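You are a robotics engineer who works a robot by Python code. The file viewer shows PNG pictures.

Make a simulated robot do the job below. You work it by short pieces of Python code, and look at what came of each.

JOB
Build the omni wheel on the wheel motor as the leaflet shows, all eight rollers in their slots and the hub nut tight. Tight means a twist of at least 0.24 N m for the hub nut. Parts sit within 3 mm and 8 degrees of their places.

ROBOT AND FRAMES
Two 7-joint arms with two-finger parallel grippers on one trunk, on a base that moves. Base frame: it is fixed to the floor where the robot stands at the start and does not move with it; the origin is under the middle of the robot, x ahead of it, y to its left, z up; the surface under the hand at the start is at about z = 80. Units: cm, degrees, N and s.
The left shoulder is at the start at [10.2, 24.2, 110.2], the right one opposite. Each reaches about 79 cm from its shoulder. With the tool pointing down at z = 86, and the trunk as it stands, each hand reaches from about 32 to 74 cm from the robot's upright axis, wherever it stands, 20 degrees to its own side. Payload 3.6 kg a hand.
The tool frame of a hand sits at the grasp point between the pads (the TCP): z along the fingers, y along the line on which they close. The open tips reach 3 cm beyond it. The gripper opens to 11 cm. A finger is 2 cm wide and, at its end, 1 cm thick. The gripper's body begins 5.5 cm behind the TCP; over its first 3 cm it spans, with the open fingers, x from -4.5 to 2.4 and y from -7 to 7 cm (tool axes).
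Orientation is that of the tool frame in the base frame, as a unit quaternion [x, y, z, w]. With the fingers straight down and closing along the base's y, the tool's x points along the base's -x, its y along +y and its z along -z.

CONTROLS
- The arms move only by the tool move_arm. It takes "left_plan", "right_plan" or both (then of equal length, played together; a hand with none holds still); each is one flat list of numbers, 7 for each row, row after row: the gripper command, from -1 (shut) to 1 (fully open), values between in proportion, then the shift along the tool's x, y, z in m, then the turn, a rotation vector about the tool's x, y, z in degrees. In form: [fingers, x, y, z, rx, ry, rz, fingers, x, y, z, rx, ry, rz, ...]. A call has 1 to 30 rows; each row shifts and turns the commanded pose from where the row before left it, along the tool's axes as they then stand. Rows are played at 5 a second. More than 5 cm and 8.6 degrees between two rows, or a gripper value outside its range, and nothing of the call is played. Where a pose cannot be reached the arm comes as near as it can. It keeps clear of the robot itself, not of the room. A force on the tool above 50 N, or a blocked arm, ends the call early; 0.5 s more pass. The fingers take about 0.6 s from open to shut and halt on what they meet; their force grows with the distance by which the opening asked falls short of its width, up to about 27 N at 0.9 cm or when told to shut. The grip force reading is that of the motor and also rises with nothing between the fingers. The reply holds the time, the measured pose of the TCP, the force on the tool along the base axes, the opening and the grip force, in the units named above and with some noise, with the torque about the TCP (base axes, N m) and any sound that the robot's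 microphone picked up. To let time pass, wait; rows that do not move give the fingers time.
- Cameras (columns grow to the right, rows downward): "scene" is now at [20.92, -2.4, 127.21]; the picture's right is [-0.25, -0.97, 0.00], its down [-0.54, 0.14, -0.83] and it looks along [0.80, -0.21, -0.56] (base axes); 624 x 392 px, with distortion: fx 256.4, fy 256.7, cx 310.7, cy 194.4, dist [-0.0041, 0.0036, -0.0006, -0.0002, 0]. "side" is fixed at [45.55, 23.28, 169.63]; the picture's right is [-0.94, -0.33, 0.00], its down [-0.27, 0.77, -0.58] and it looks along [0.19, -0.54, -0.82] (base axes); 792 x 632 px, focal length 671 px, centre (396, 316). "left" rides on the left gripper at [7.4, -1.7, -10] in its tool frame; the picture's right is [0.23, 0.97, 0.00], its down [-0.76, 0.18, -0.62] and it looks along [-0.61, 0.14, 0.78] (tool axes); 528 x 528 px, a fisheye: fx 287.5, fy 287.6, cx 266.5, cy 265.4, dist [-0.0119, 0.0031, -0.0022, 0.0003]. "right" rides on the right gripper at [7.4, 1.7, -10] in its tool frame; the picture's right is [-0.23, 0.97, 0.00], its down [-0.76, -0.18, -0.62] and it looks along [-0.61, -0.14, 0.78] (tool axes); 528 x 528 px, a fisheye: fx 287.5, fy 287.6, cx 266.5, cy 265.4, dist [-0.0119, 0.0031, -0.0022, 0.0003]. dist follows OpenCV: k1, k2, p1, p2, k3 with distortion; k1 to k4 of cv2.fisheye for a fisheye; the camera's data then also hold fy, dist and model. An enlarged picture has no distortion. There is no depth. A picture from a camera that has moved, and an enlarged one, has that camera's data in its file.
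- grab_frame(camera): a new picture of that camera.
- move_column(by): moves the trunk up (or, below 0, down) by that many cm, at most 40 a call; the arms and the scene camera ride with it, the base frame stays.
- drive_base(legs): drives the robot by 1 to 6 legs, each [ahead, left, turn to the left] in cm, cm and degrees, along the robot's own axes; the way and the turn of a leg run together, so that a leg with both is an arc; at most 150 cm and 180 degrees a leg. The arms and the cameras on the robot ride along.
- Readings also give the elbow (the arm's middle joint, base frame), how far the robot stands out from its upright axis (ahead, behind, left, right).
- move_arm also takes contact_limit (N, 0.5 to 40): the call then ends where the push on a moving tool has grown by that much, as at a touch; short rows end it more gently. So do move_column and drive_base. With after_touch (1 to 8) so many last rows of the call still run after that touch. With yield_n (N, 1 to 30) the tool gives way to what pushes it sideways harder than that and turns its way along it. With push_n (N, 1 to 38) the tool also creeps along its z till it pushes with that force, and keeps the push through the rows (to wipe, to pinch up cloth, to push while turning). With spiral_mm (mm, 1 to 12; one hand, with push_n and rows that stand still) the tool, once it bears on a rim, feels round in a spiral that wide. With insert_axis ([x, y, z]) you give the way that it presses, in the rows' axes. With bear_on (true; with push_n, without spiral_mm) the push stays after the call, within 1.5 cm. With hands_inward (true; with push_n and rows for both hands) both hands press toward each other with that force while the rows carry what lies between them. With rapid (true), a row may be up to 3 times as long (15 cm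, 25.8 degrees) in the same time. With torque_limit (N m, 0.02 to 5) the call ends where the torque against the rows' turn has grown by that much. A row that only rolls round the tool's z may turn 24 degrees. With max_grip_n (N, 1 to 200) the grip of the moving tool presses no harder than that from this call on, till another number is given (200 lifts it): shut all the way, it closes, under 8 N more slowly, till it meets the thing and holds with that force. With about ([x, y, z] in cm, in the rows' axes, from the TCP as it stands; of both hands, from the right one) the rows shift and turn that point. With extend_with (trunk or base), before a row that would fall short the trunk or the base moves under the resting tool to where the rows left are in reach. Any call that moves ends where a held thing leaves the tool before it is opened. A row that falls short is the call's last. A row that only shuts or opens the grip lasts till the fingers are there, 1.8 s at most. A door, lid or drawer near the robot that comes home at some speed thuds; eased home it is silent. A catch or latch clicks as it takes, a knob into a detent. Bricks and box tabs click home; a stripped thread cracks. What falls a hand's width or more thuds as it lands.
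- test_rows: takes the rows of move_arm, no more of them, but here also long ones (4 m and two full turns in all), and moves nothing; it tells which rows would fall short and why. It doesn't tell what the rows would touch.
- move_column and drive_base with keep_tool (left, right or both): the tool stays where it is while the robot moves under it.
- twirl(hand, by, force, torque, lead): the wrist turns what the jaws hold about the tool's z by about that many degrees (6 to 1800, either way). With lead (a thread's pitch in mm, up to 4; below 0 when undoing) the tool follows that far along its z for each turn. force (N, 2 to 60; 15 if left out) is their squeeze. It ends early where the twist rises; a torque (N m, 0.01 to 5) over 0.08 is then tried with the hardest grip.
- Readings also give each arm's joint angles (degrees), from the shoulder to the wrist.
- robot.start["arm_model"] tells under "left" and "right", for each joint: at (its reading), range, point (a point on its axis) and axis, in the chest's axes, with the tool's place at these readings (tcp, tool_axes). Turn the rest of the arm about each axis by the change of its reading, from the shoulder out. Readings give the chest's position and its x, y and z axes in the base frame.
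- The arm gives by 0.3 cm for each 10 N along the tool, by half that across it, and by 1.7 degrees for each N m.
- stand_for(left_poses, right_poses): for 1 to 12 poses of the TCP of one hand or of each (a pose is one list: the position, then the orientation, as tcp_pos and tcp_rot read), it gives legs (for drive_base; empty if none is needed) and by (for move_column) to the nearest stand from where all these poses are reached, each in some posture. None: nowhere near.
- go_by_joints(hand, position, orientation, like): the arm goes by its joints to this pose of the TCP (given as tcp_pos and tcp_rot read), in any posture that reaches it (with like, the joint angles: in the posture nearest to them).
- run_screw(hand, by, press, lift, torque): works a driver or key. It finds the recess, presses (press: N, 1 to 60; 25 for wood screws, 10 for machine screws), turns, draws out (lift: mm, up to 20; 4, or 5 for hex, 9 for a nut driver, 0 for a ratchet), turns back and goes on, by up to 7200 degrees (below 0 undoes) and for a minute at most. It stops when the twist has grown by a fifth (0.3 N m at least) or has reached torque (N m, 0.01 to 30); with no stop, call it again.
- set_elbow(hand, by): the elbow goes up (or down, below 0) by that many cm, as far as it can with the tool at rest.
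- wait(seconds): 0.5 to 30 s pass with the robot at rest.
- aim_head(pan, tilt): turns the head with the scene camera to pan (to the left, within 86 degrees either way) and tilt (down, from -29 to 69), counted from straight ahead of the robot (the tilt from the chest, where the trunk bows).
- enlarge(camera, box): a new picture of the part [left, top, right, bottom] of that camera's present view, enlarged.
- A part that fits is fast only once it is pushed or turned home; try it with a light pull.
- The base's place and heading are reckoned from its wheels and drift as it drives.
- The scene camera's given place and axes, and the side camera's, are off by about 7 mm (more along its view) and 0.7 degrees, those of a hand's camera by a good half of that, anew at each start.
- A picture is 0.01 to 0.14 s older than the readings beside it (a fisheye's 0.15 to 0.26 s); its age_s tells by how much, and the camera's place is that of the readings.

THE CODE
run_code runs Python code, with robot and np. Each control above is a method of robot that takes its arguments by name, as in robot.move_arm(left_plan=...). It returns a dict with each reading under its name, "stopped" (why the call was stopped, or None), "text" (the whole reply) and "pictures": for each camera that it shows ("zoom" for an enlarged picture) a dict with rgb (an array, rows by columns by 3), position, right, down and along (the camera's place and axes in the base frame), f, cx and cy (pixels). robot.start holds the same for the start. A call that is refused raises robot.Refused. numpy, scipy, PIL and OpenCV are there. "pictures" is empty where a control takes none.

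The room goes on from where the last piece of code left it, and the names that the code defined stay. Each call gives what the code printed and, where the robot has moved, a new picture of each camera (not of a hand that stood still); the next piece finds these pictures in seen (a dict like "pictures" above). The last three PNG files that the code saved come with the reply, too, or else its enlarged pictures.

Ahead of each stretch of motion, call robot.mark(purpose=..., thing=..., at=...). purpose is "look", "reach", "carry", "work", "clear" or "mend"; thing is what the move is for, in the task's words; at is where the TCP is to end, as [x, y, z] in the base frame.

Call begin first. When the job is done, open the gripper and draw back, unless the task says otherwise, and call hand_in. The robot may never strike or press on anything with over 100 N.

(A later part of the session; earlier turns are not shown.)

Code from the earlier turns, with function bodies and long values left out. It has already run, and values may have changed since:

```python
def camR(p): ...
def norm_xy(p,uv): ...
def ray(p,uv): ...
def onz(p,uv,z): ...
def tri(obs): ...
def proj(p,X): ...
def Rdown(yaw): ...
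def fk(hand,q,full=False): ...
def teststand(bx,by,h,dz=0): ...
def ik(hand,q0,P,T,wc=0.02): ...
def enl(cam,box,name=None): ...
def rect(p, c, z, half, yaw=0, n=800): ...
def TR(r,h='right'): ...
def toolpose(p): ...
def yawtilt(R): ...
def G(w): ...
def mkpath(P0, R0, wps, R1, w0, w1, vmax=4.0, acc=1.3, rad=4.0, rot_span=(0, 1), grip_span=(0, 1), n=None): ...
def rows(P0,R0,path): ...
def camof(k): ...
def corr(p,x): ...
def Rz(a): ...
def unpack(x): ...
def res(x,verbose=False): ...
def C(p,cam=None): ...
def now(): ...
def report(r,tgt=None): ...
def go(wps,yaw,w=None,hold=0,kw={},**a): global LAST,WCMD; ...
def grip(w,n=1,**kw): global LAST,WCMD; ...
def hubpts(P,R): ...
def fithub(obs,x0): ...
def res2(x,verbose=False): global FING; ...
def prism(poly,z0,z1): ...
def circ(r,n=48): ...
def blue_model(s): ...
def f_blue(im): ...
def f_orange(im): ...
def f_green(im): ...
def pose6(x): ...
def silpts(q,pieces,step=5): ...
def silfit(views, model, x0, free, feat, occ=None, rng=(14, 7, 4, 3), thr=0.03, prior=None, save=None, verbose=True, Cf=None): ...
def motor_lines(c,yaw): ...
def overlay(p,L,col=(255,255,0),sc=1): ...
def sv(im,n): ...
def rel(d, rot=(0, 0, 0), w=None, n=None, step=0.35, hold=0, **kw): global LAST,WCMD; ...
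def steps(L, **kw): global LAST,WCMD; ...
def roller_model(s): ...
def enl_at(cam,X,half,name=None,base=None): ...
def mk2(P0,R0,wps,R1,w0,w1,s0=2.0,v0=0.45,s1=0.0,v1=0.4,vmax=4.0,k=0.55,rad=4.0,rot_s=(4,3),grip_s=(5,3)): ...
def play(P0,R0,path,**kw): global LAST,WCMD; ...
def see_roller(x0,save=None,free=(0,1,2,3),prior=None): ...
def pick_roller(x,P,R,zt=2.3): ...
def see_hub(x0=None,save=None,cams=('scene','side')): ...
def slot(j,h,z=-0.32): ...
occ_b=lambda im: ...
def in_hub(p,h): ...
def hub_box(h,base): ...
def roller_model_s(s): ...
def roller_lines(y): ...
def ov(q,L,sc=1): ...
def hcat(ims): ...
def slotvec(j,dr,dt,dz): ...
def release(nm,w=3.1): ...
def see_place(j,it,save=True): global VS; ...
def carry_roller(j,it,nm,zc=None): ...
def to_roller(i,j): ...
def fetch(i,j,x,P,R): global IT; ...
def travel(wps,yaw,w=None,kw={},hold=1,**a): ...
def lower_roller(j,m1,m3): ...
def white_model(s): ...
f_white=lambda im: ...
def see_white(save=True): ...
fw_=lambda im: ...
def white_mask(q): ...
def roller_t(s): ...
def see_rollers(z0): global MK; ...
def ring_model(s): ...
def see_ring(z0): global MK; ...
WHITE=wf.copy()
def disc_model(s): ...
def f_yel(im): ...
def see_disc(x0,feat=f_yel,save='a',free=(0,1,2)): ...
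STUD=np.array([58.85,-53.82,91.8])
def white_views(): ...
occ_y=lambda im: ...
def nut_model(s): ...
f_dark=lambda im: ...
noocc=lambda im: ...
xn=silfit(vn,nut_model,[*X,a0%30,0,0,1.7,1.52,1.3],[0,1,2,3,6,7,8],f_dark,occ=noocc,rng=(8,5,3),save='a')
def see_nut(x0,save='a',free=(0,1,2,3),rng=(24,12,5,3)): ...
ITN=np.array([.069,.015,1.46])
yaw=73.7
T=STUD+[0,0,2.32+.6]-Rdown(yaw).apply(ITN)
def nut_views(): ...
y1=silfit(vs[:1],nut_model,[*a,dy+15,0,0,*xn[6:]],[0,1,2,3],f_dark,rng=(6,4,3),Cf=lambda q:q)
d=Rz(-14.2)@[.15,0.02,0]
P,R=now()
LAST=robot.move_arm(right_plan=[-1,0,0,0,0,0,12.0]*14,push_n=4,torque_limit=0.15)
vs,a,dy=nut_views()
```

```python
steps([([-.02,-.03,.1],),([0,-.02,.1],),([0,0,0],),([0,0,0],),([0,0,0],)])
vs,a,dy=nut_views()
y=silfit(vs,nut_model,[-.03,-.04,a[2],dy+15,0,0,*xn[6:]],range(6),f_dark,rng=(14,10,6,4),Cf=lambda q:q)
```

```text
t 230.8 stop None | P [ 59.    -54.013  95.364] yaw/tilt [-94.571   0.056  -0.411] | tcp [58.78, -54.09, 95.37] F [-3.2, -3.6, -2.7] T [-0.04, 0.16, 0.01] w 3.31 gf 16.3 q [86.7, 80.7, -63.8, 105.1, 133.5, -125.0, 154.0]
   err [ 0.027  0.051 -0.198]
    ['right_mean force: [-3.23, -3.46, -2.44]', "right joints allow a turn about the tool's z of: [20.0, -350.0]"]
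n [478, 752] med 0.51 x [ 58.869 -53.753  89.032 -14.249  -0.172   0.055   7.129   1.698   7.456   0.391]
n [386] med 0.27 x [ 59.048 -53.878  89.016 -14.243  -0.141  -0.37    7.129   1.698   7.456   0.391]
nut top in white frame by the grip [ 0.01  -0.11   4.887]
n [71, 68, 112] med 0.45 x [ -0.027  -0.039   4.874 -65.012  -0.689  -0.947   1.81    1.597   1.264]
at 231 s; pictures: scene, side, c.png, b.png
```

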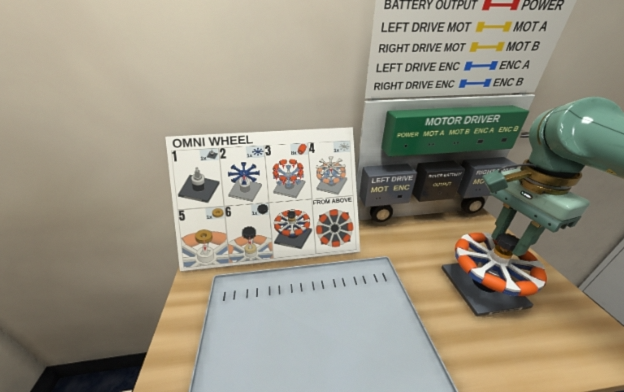

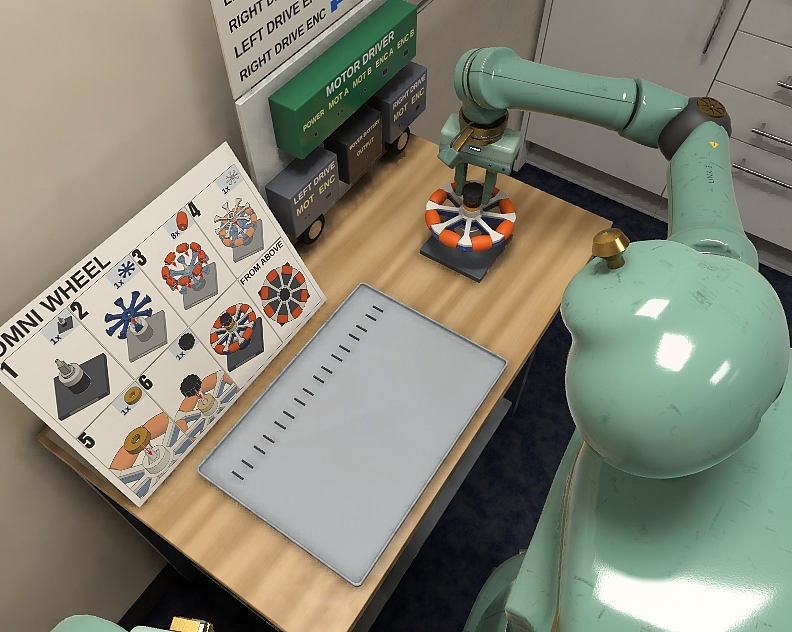

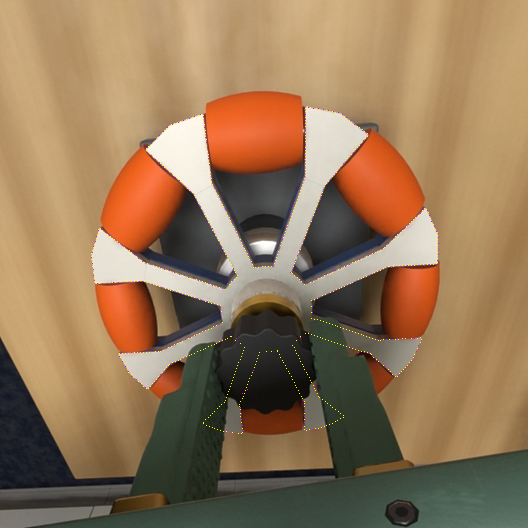

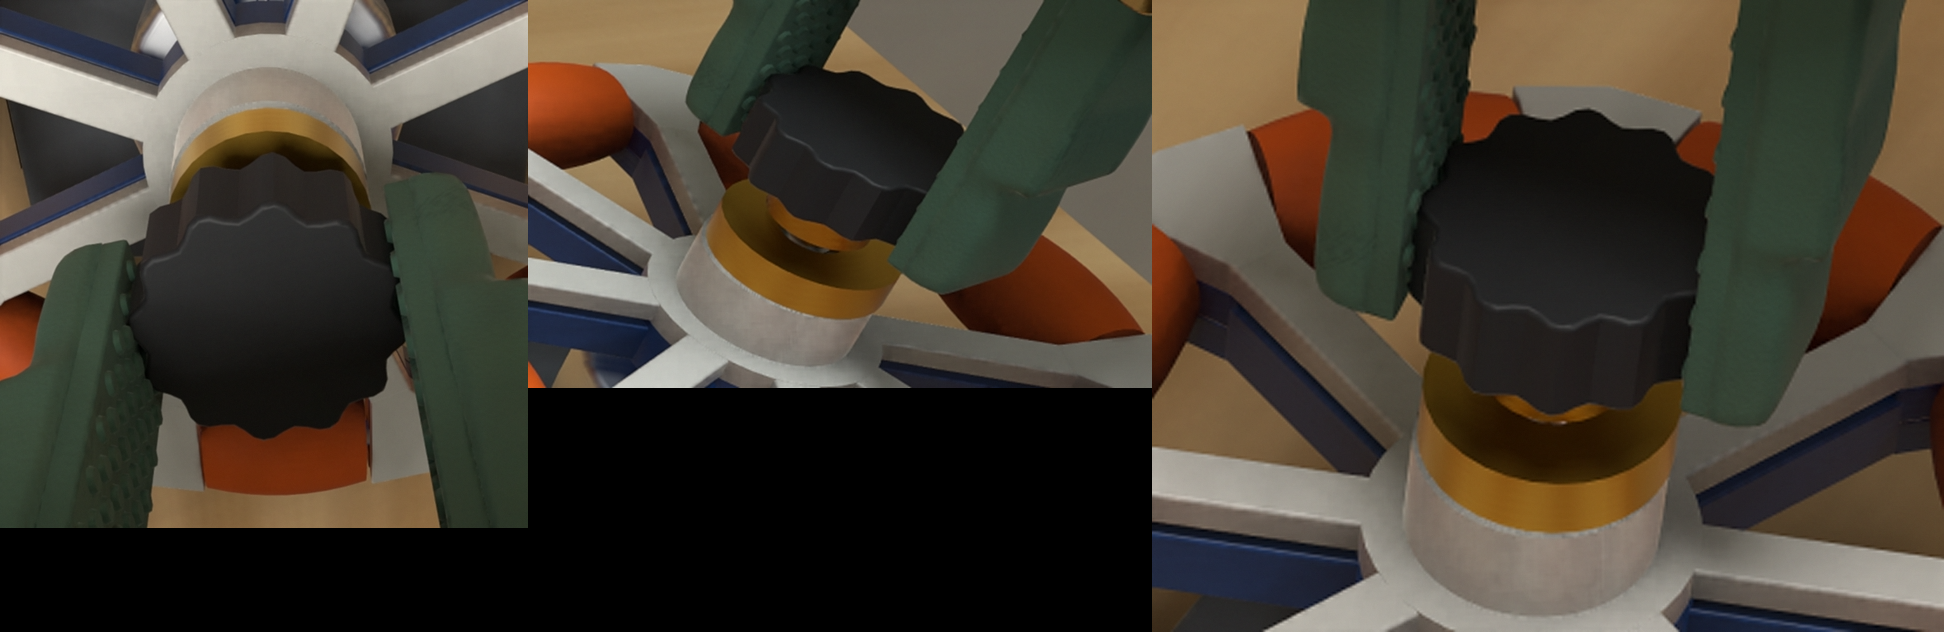

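```python
steps([([-.06,-.06,-.11],)],max_grip_n=200)
LAST=robot.twirl(hand='right',by=540,force=15,torque=0.3,lead=1.5);report(LAST)
def see_nut2():
    vs,a,dy=nut_views();best=None
    for ph_ in(0,10,20):
        y=silfit(vs,nut_model,[-.03,-.04,a[2],ph_,-.6,-.9,*xn[6:]],[0,1,2,3],f_dark,rng=(14,10,6,4),Cf=lambda q:q)
    return y
y=see_nut2()
```

```text
t 231.4 stop None | P [ 58.995 -54.023  95.366] yaw/tilt [-94.41    0.085  -0.26 ] | tcp [58.78, -54.1, 95.37] F [-2.7, -1.1, -1.5] T [-0.2, 0.09, -0.02] w 3.29 gf 26.4 q [86.6, 80.7, -63.7, 104.9, 133.5, -125.0, 153.6]
   err [0.055 0.05  0.112]
    ["right joints allow a turn about the tool's z of: [20.0, -350.0]"]
t 255.5 stop None | P [ 58.852 -53.85   95.287] yaw/tilt [-95.055   0.326  -0.106] | tcp [58.79, -53.9, 95.17] F [-0.3, 0.2, 0.2] T [-0.02, 0.0, -0.02] w 5.11 gf 0.0 q [84.6, 80.5, -61.6, 104.8, 133.8, -125.7, 154.6]
    ['right_mean force: [0.73, 0.73, -0.94]', 'fingers rolled: 540.0', 'strokes: 4']
n [481, 723] med 0.5 x [ 58.871 -53.762  89.026 -14.26   -0.17    0.072   7.129   1.698   7.456   0.391]
n [394] med 0.27 x [ 58.866 -53.717  88.942 -14.247  -0.122  -0.3     7.129   1.698   7.456   0.391]
nut top in white frame by the grip [ 0.033 -0.089  4.884]
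n [110, 115, 156] med 0.44 x [-0.028 -0.033  4.693 -5.366 -0.6   -0.9    1.81   1.597  1.264]
n [42, 58, 48] med 1.08 x [-0.014 -0.13   4.762 13.083 -0.6   -0.9    1.81   1.597  1.264]
n [110, 115, 158] med 0.46 x [-0.028 -0.033  4.693 24.633 -0.6   -0.9    1.81   1.597  1.264]
at 256 s; pictures: scene, right, side, c.png, b.png
```

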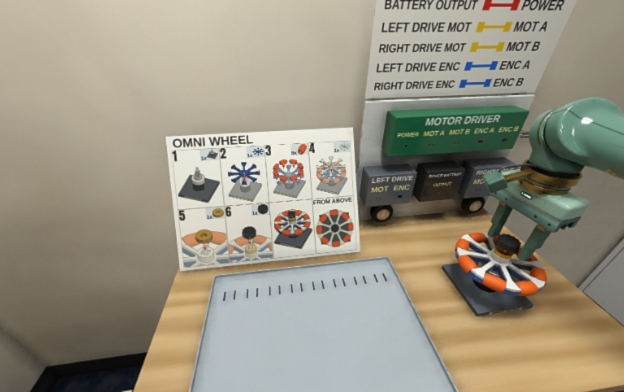

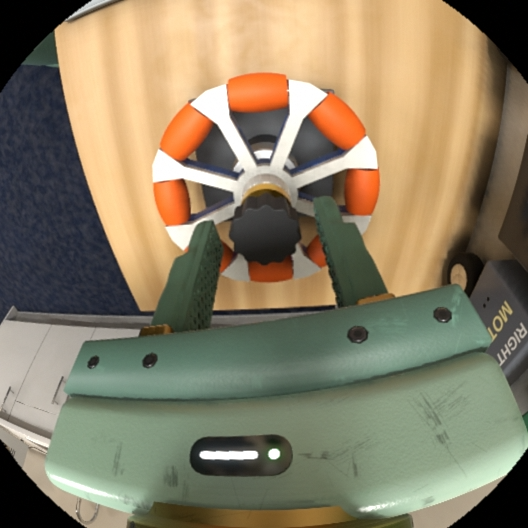

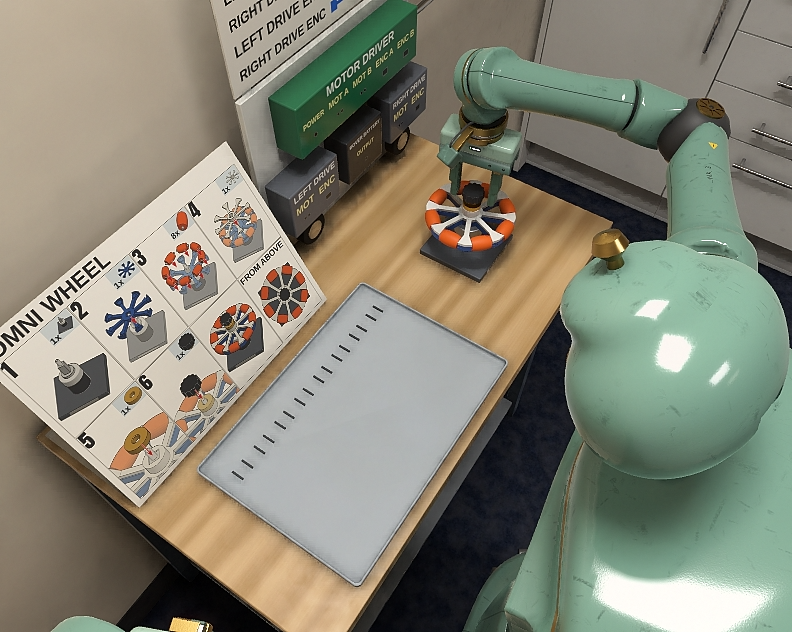

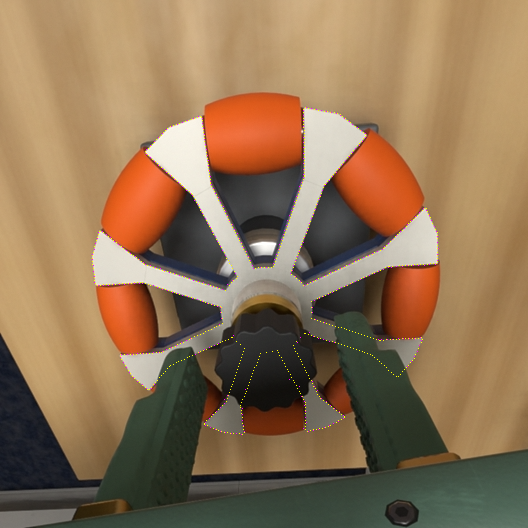

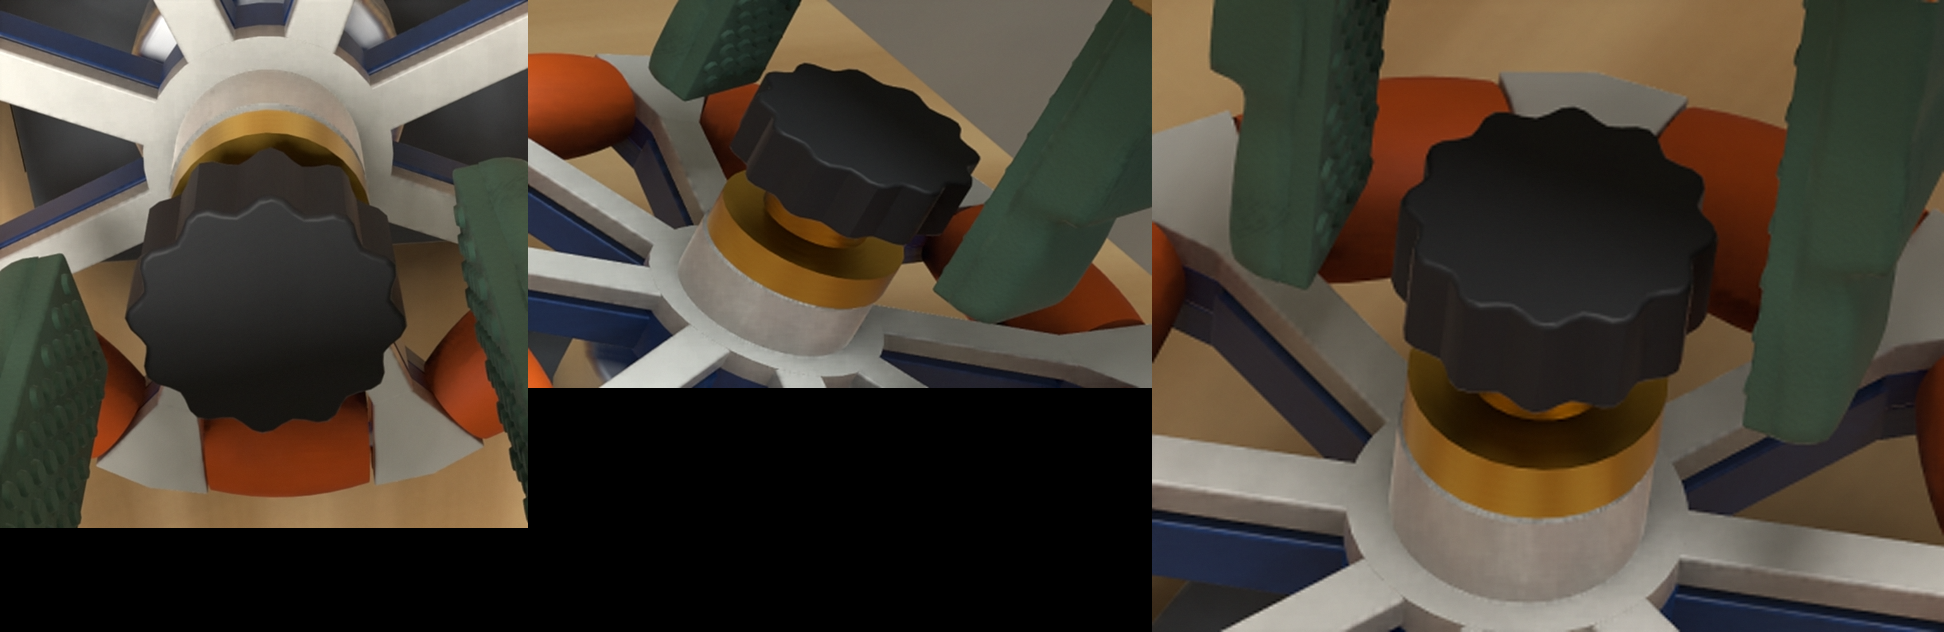

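```python
LAST=robot.twirl(hand='right',by=1080,force=15,torque=0.32,lead=1.25);report(LAST)
y=see_nut2()
```

```text
t 297.5 stop the twist at the wrist rose to the torque asked for | P [ 58.949 -53.835  95.097] yaw/tilt [112.149  -0.034  -0.875] | tcp [58.83, -53.9, 95.08] F [-0.4, 0.0, -0.2] T [0.01, -0.04, -0.02] w 5.14 gf 0.0 q [64.6, 77.4, -38.2, 105.5, 134.6, -133.8, -47.2]
    ['right_mean force: [-0.53, -0.15, 0.38]', 'fingers rolled: 747.0', 'strokes: 7', 'stopped: the twist at the wrist rose to the torque asked for']
n [481, 719] med 0.51 x [ 58.86  -53.745  89.04  -14.27   -0.165   0.077   7.129   1.698   7.456   0.391]
n [367] med 0.32 x [ 58.889 -53.842  89.087 -14.295   0.207   0.134   7.129   1.698   7.456   0.391]
nut top in white frame by the grip [ 0.074 -0.058  4.552]
n [88, 117, 157] med 0.49 x [-0.028 -0.012  4.456 -7.505 -0.6   -0.9    1.81   1.597  1.264]
n [90, 117, 156] med 0.47 x [-0.029 -0.012  4.456 22.459 -0.6   -0.9    1.81   1.597  1.264]
n [89, 117, 156] med 0.49 x [-0.028 -0.012  4.456 22.495 -0.6   -0.9    1.81   1.597  1.264]
at 297 s; pictures: scene, right, side, c.png, b.png
```

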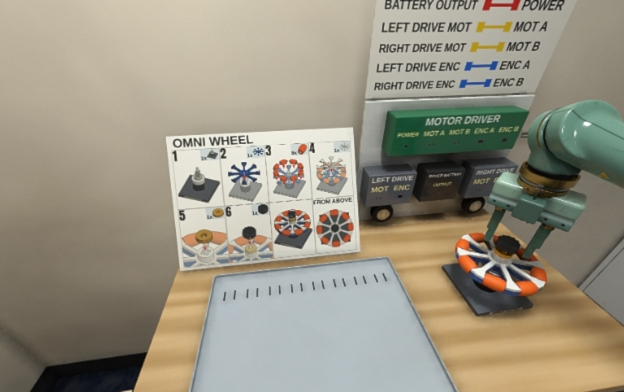

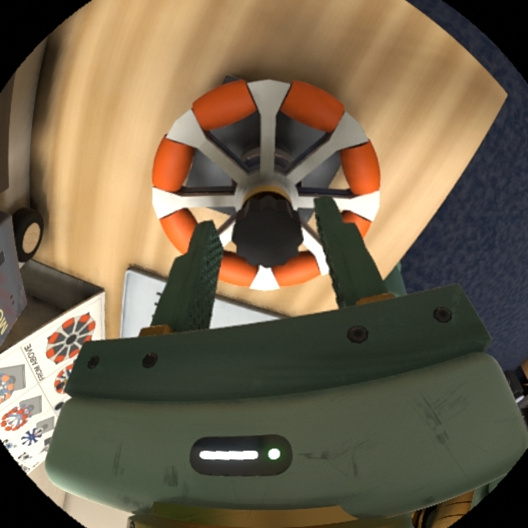

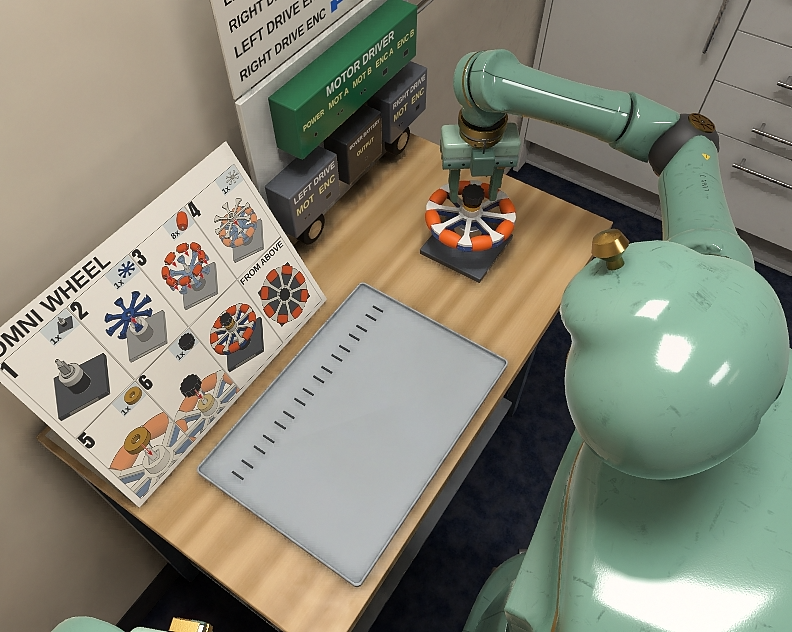

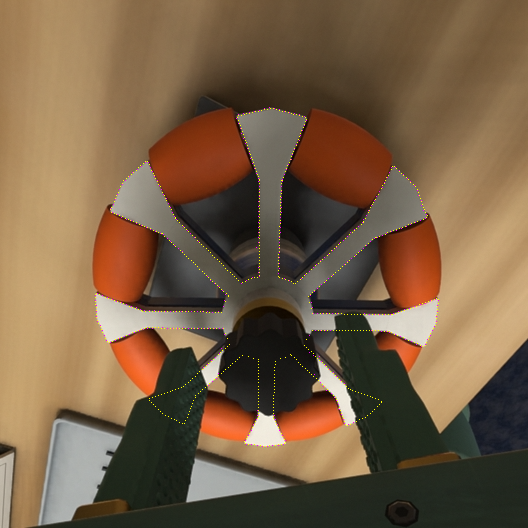

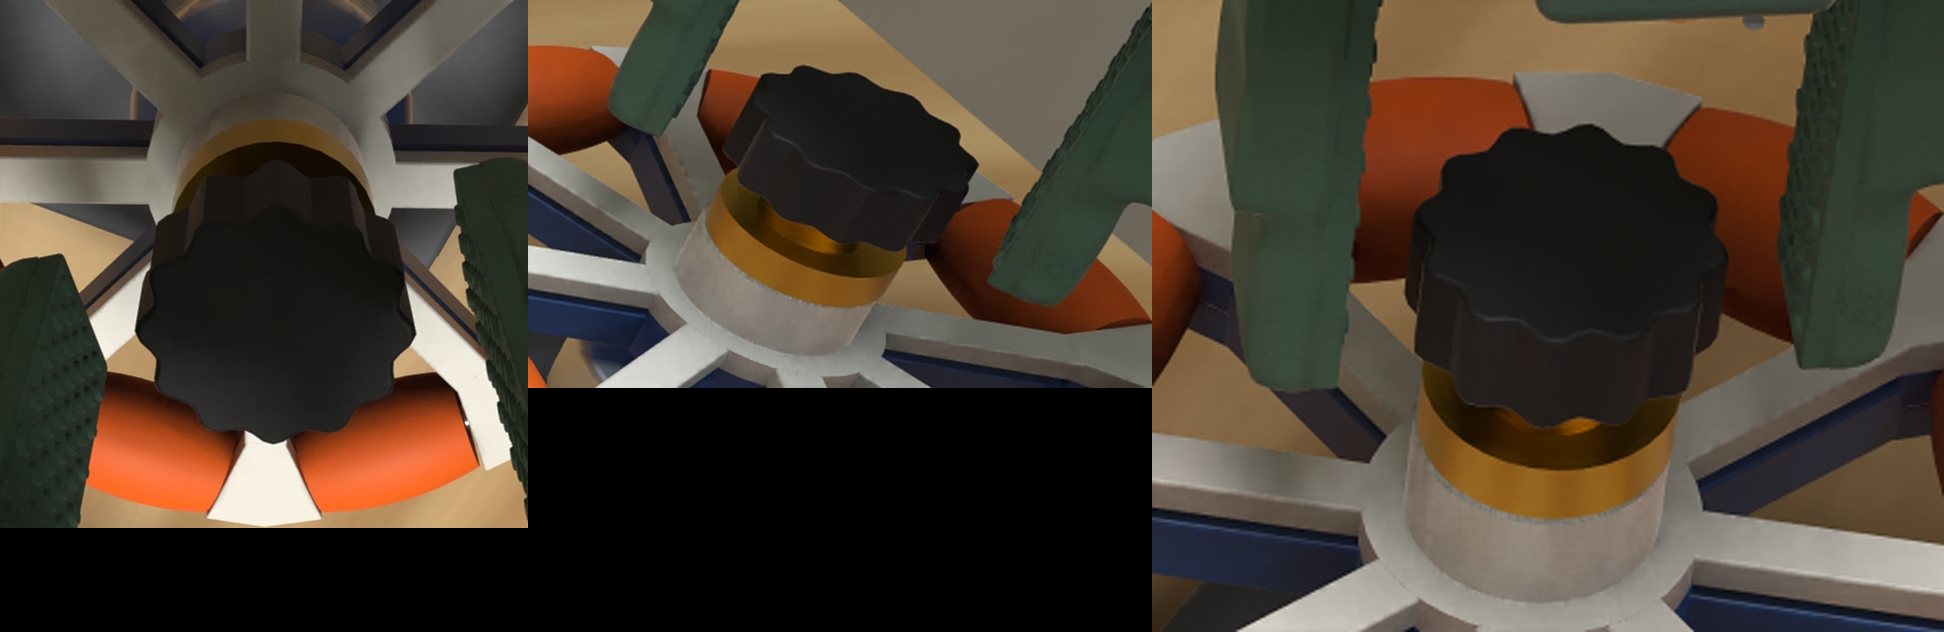

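```python
robot.mark(purpose='work',thing='hub nut',at=[58.86,-53.85,95.1])
LAST=robot.move_arm(right_plan=[-1,0,0,0,0,0,0]+[-1,0,0,0,0,0,0.5]*3+[-1,0,0,0,0,0,0]*2);WCMD=0;report(LAST)
for k in range(6):
    if LAST['right_torque'][2]>=0.30: break
    LAST=robot.move_arm(right_plan=[-1,0,0,0,0,0,0.5]*2+[-1,0,0,0,0,0,0]);report(LAST)
y=see_nut2()
```

```text
t 299.0 stop None | P [ 58.907 -53.878  95.213] yaw/tilt [111.425   0.062  -0.915] | tcp [58.84, -53.85, 95.03] F [0.7, -1.3, 1.8] T [-0.09, -0.01, 0.29] w 3.31 gf 27.2 q [65.0, 77.4, -38.5, 105.4, 134.9, -134.0, -46.3]
    ['right_mean force: [1.0, -1.51, 1.33]', "right joints allow a turn about the tool's z of: [220.0, -140.0]"]
t 299.7 stop None | P [ 58.836 -53.807  95.112] yaw/tilt [110.226   0.048  -0.921] | tcp [58.84, -53.86, 95.03] F [2.5, -1.1, 0.9] T [-0.06, -0.13, 0.35] w 3.31 gf 26.8 q [65.2, 77.5, -38.7, 105.4, 134.8, -133.9, -45.1]
    ["right joints allow a turn about the tool's z of: [220.0, -150.0]"]
n [471, 752] med 0.5 x [ 58.868 -53.768  89.014 -14.272  -0.187   0.046   7.129   1.698   7.456   0.391]
n [345] med 0.3 x [ 58.834 -53.82   88.972 -15.026   0.22    0.105   7.129   1.698   7.456   0.391]
nut top in white frame by the grip [ 0.011 -0.072  4.681]
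n [41, 85, 117] med 0.42 x [-0.027 -0.01   4.46  -9.262 -0.6   -0.9    1.81   1.597  1.264]
n [40, 84, 116] med 0.49 x [-0.028 -0.01   4.459 20.67  -0.6   -0.9    1.81   1.597  1.264]
n [41, 85, 116] med 0.48 x [-0.028 -0.009  4.46  20.73  -0.6   -0.9    1.81   1.597  1.264]
at 300 s; pictures: scene, right, side, c.png, b.png
```

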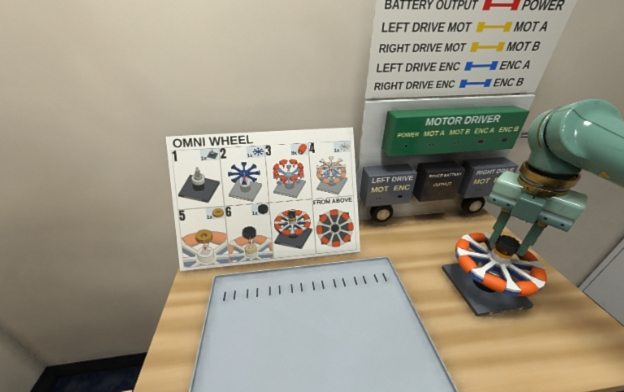

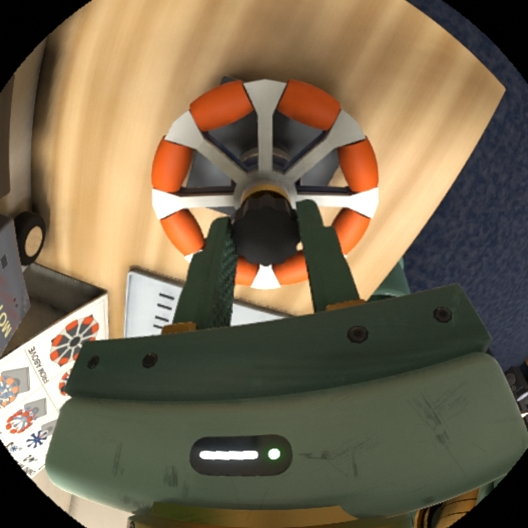

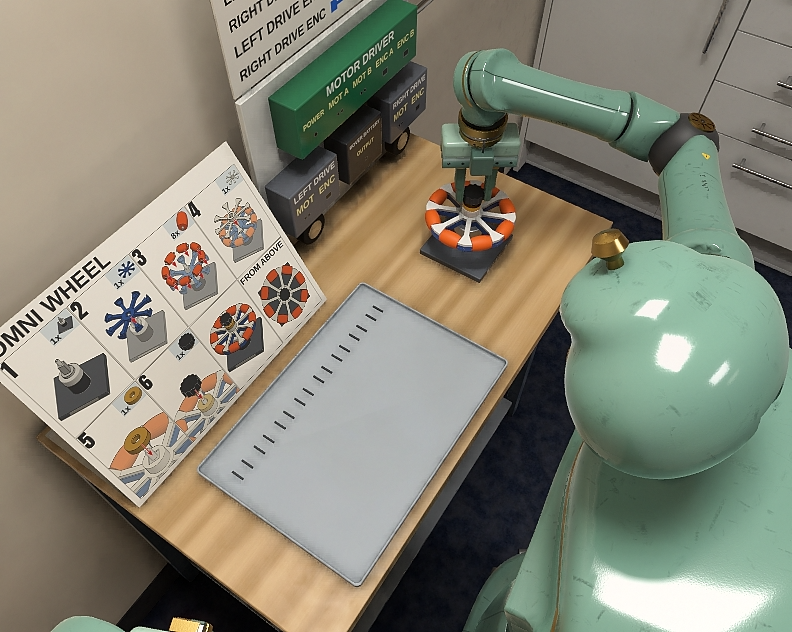

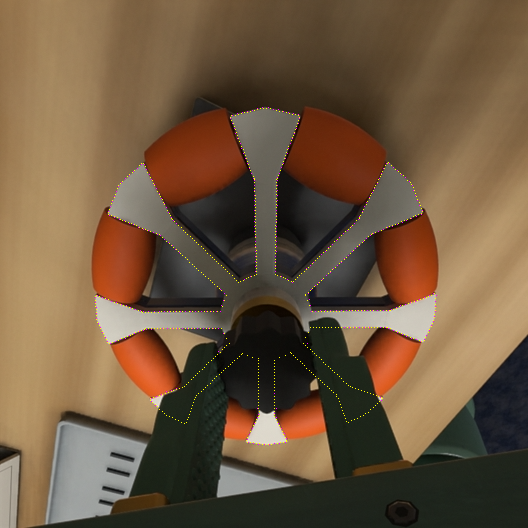

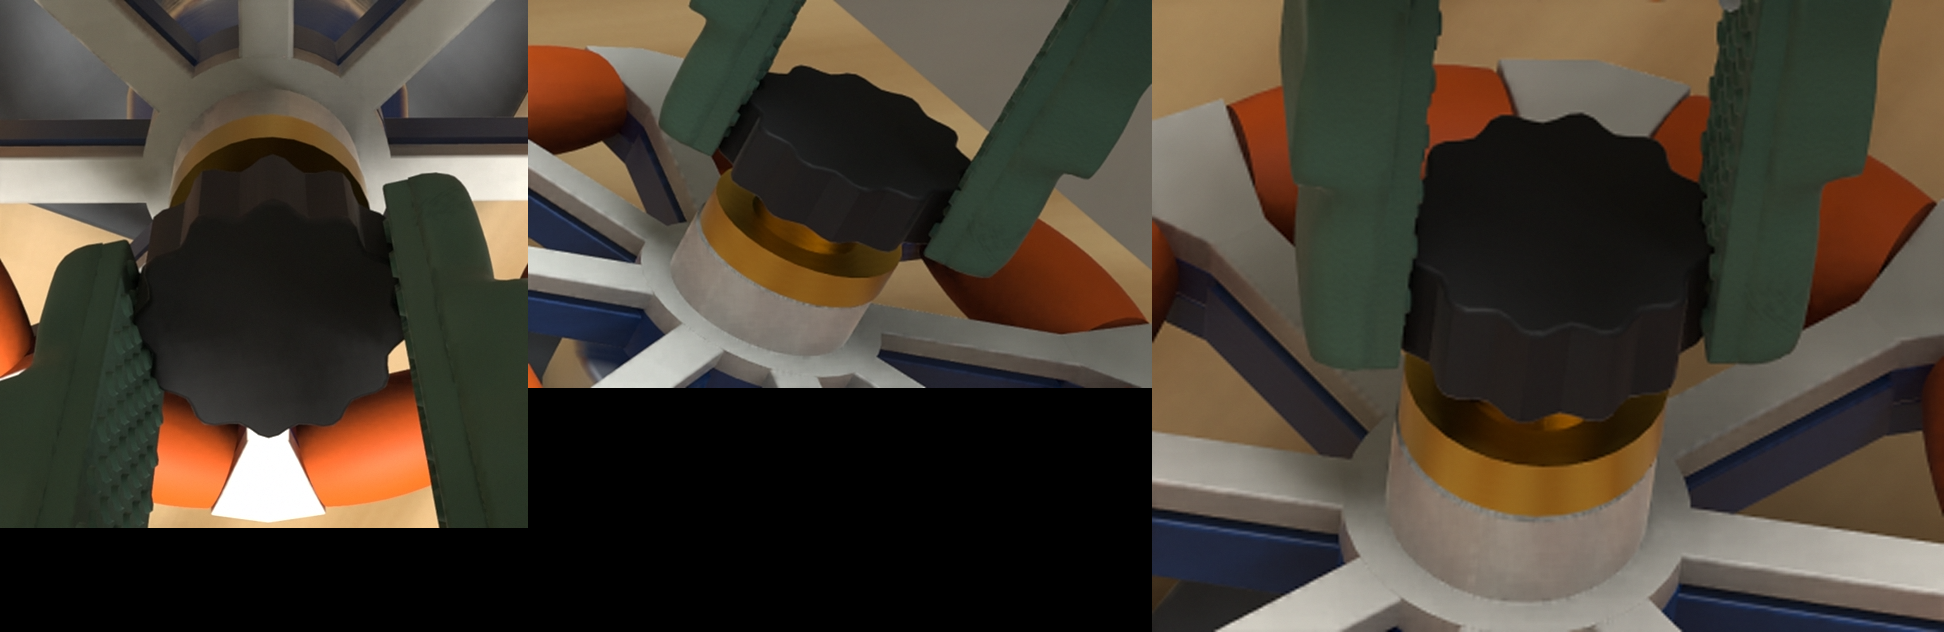

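```python
robot.mark(purpose='clear',thing='hub nut',at=[48.0,-54.0,105.0])
grip(6.0)
P,R=now()
path=mk2(P,R,[[P[0],P[1],103],[48,-54,105]],Rdown(70),6,11,s0=1.2,v1=.6,rad=3,rot_s=(3,0.5),grip_s=(0.5,6))
t_=robot.test_rows(right_plan=rows(P,R,path))['text'];print(t_)
if 'every row' in t_: play(P,R,path+[path[-1]])
v=[enl('scene',[438,218,556,322],'a'),enl('side',[412,172,528,288],'b')]
wf=silfit(v,white_model,WHITE,range(6),fw_,thr=.02,rng=(7,4,3))
base=robot.grab_frame(camera='right')['pictures']['right'];ph=enl_at('right',wf[:3],9.5,'c',base)
w=silfit([ph],white_model,wf,range(6),fw_,thr=.02,rng=(12,6,3))
vs=[in_hub(ph,w)]+[in_hub(vv,silfit([vv],white_model,wf,[0,1],fw_,thr=.02,rng=(4,3),verbose=False)) for vv in v]
MK={id(q['rgb']):white_mask(q) for q in vs}
for j in range(8):
    y=silfit(vs,roller_t,[*(Rz(45*j)@[6.43,0,-.8]),45*j,0,0],[0,1,2],f_orange,occ=lambda im:f_green(im),rng=(6,3,2,2),Cf=lambda q:q,verbose=False)
    print(j,Rz(45*j).T@y[:3])
```

```text
t 300.3 stop None | P [ 58.86  -53.902  94.999] yaw/tilt [109.639   0.118  -0.947] | tcp [58.8, -53.84, 95.11] F [-0.5, 0.1, 0.2] T [-0.02, 0.0, 0.01] w 5.99 gf 0.1 q [65.0, 77.5, -38.7, 105.6, 134.7, -133.7, -44.7]
    ['right_mean force: [0.72, -0.76, 0.89]', "right joints allow a turn about the tool's z of: [220.0, -150.0]"]
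every row is in reach
t 303.1 stop None | P [ 48.029 -54.125 104.985] yaw/tilt [69.999  0.017  0.058] | tcp [47.93, -54.01, 105.03] F [-0.4, 0.1, -0.1] T [-0.02, -0.02, 0.0] w 10.98 gf 0.1 q [94.7, 96.8, -54.8, 117.0, 164.9, -149.1, 6.2]
   err [ 0.029 -0.125 -0.015]
    ["right joints allow a turn about the tool's z of: [230.0, -170.0]"]
n [358, 564] med 0.27 x [ 58.861 -53.745  89.032 -14.274  -0.2     0.032   7.129   1.698   7.456   0.391]
n [354] med 0.29 x [ 58.414 -53.881  88.899 -14.943   0.5     0.484   7.129   1.698   7.456   0.391]
0 [ 6.435 -0.013 -0.777]
1 [ 6.382  0.019 -0.8  ]
2 [ 6.404 -0.002 -0.779]
3 [ 6.376  0.025 -0.768]
4 [ 6.379 -0.039 -0.786]
5 [ 6.396 -0.029 -0.792]
6 [ 6.442  0.006 -0.794]
7 [ 6.408 -0.013 -0.781]
at 303 s; pictures: scene, right, side, a.png, b.png, c.png
```

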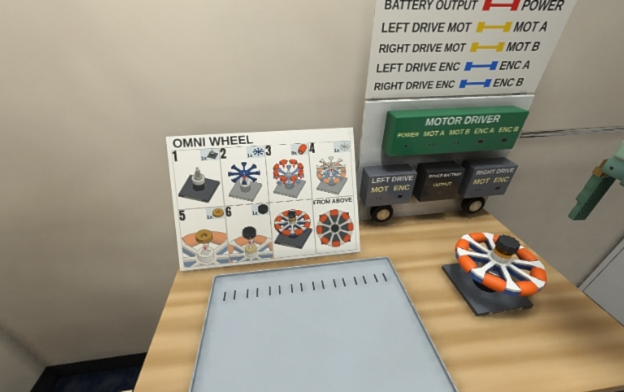

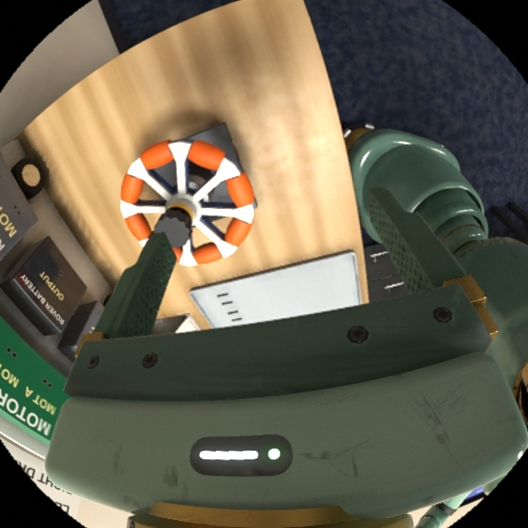

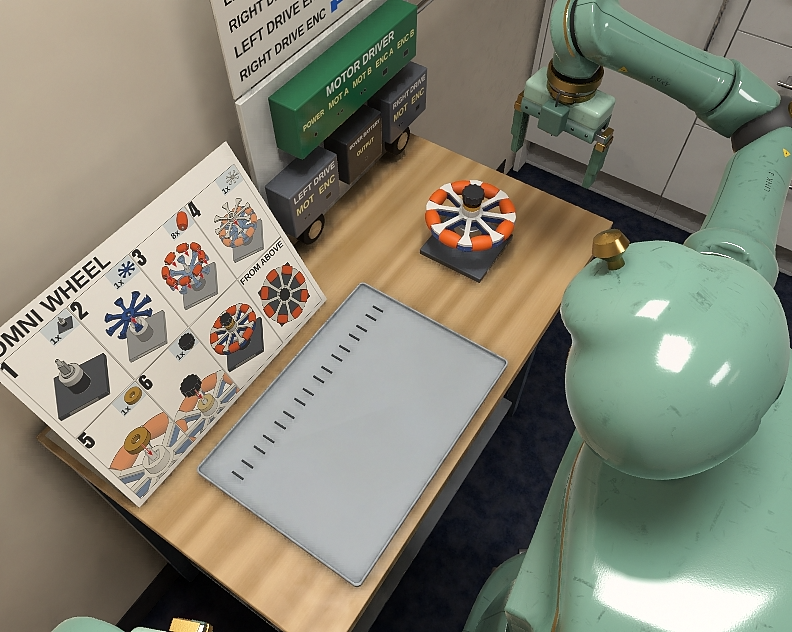

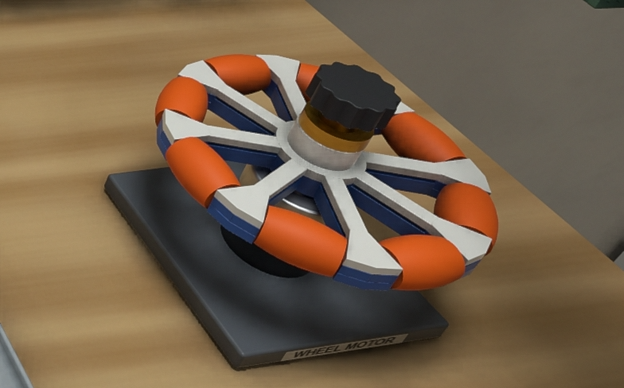

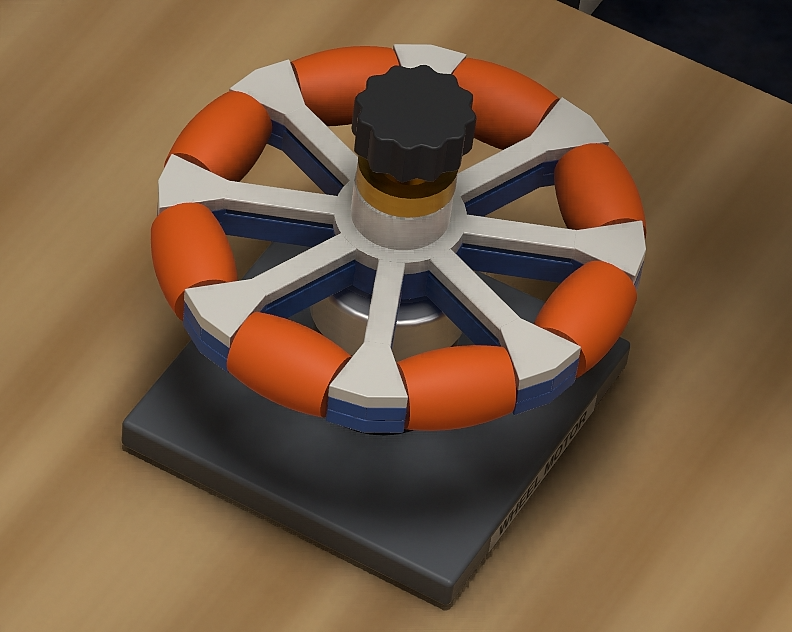

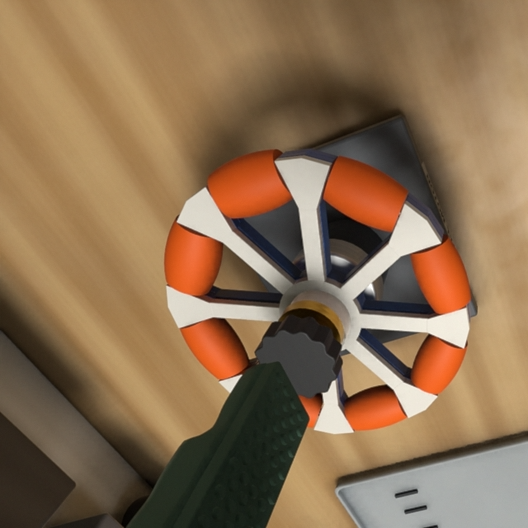

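Request:
hand_in()

```text
Handed in.
```

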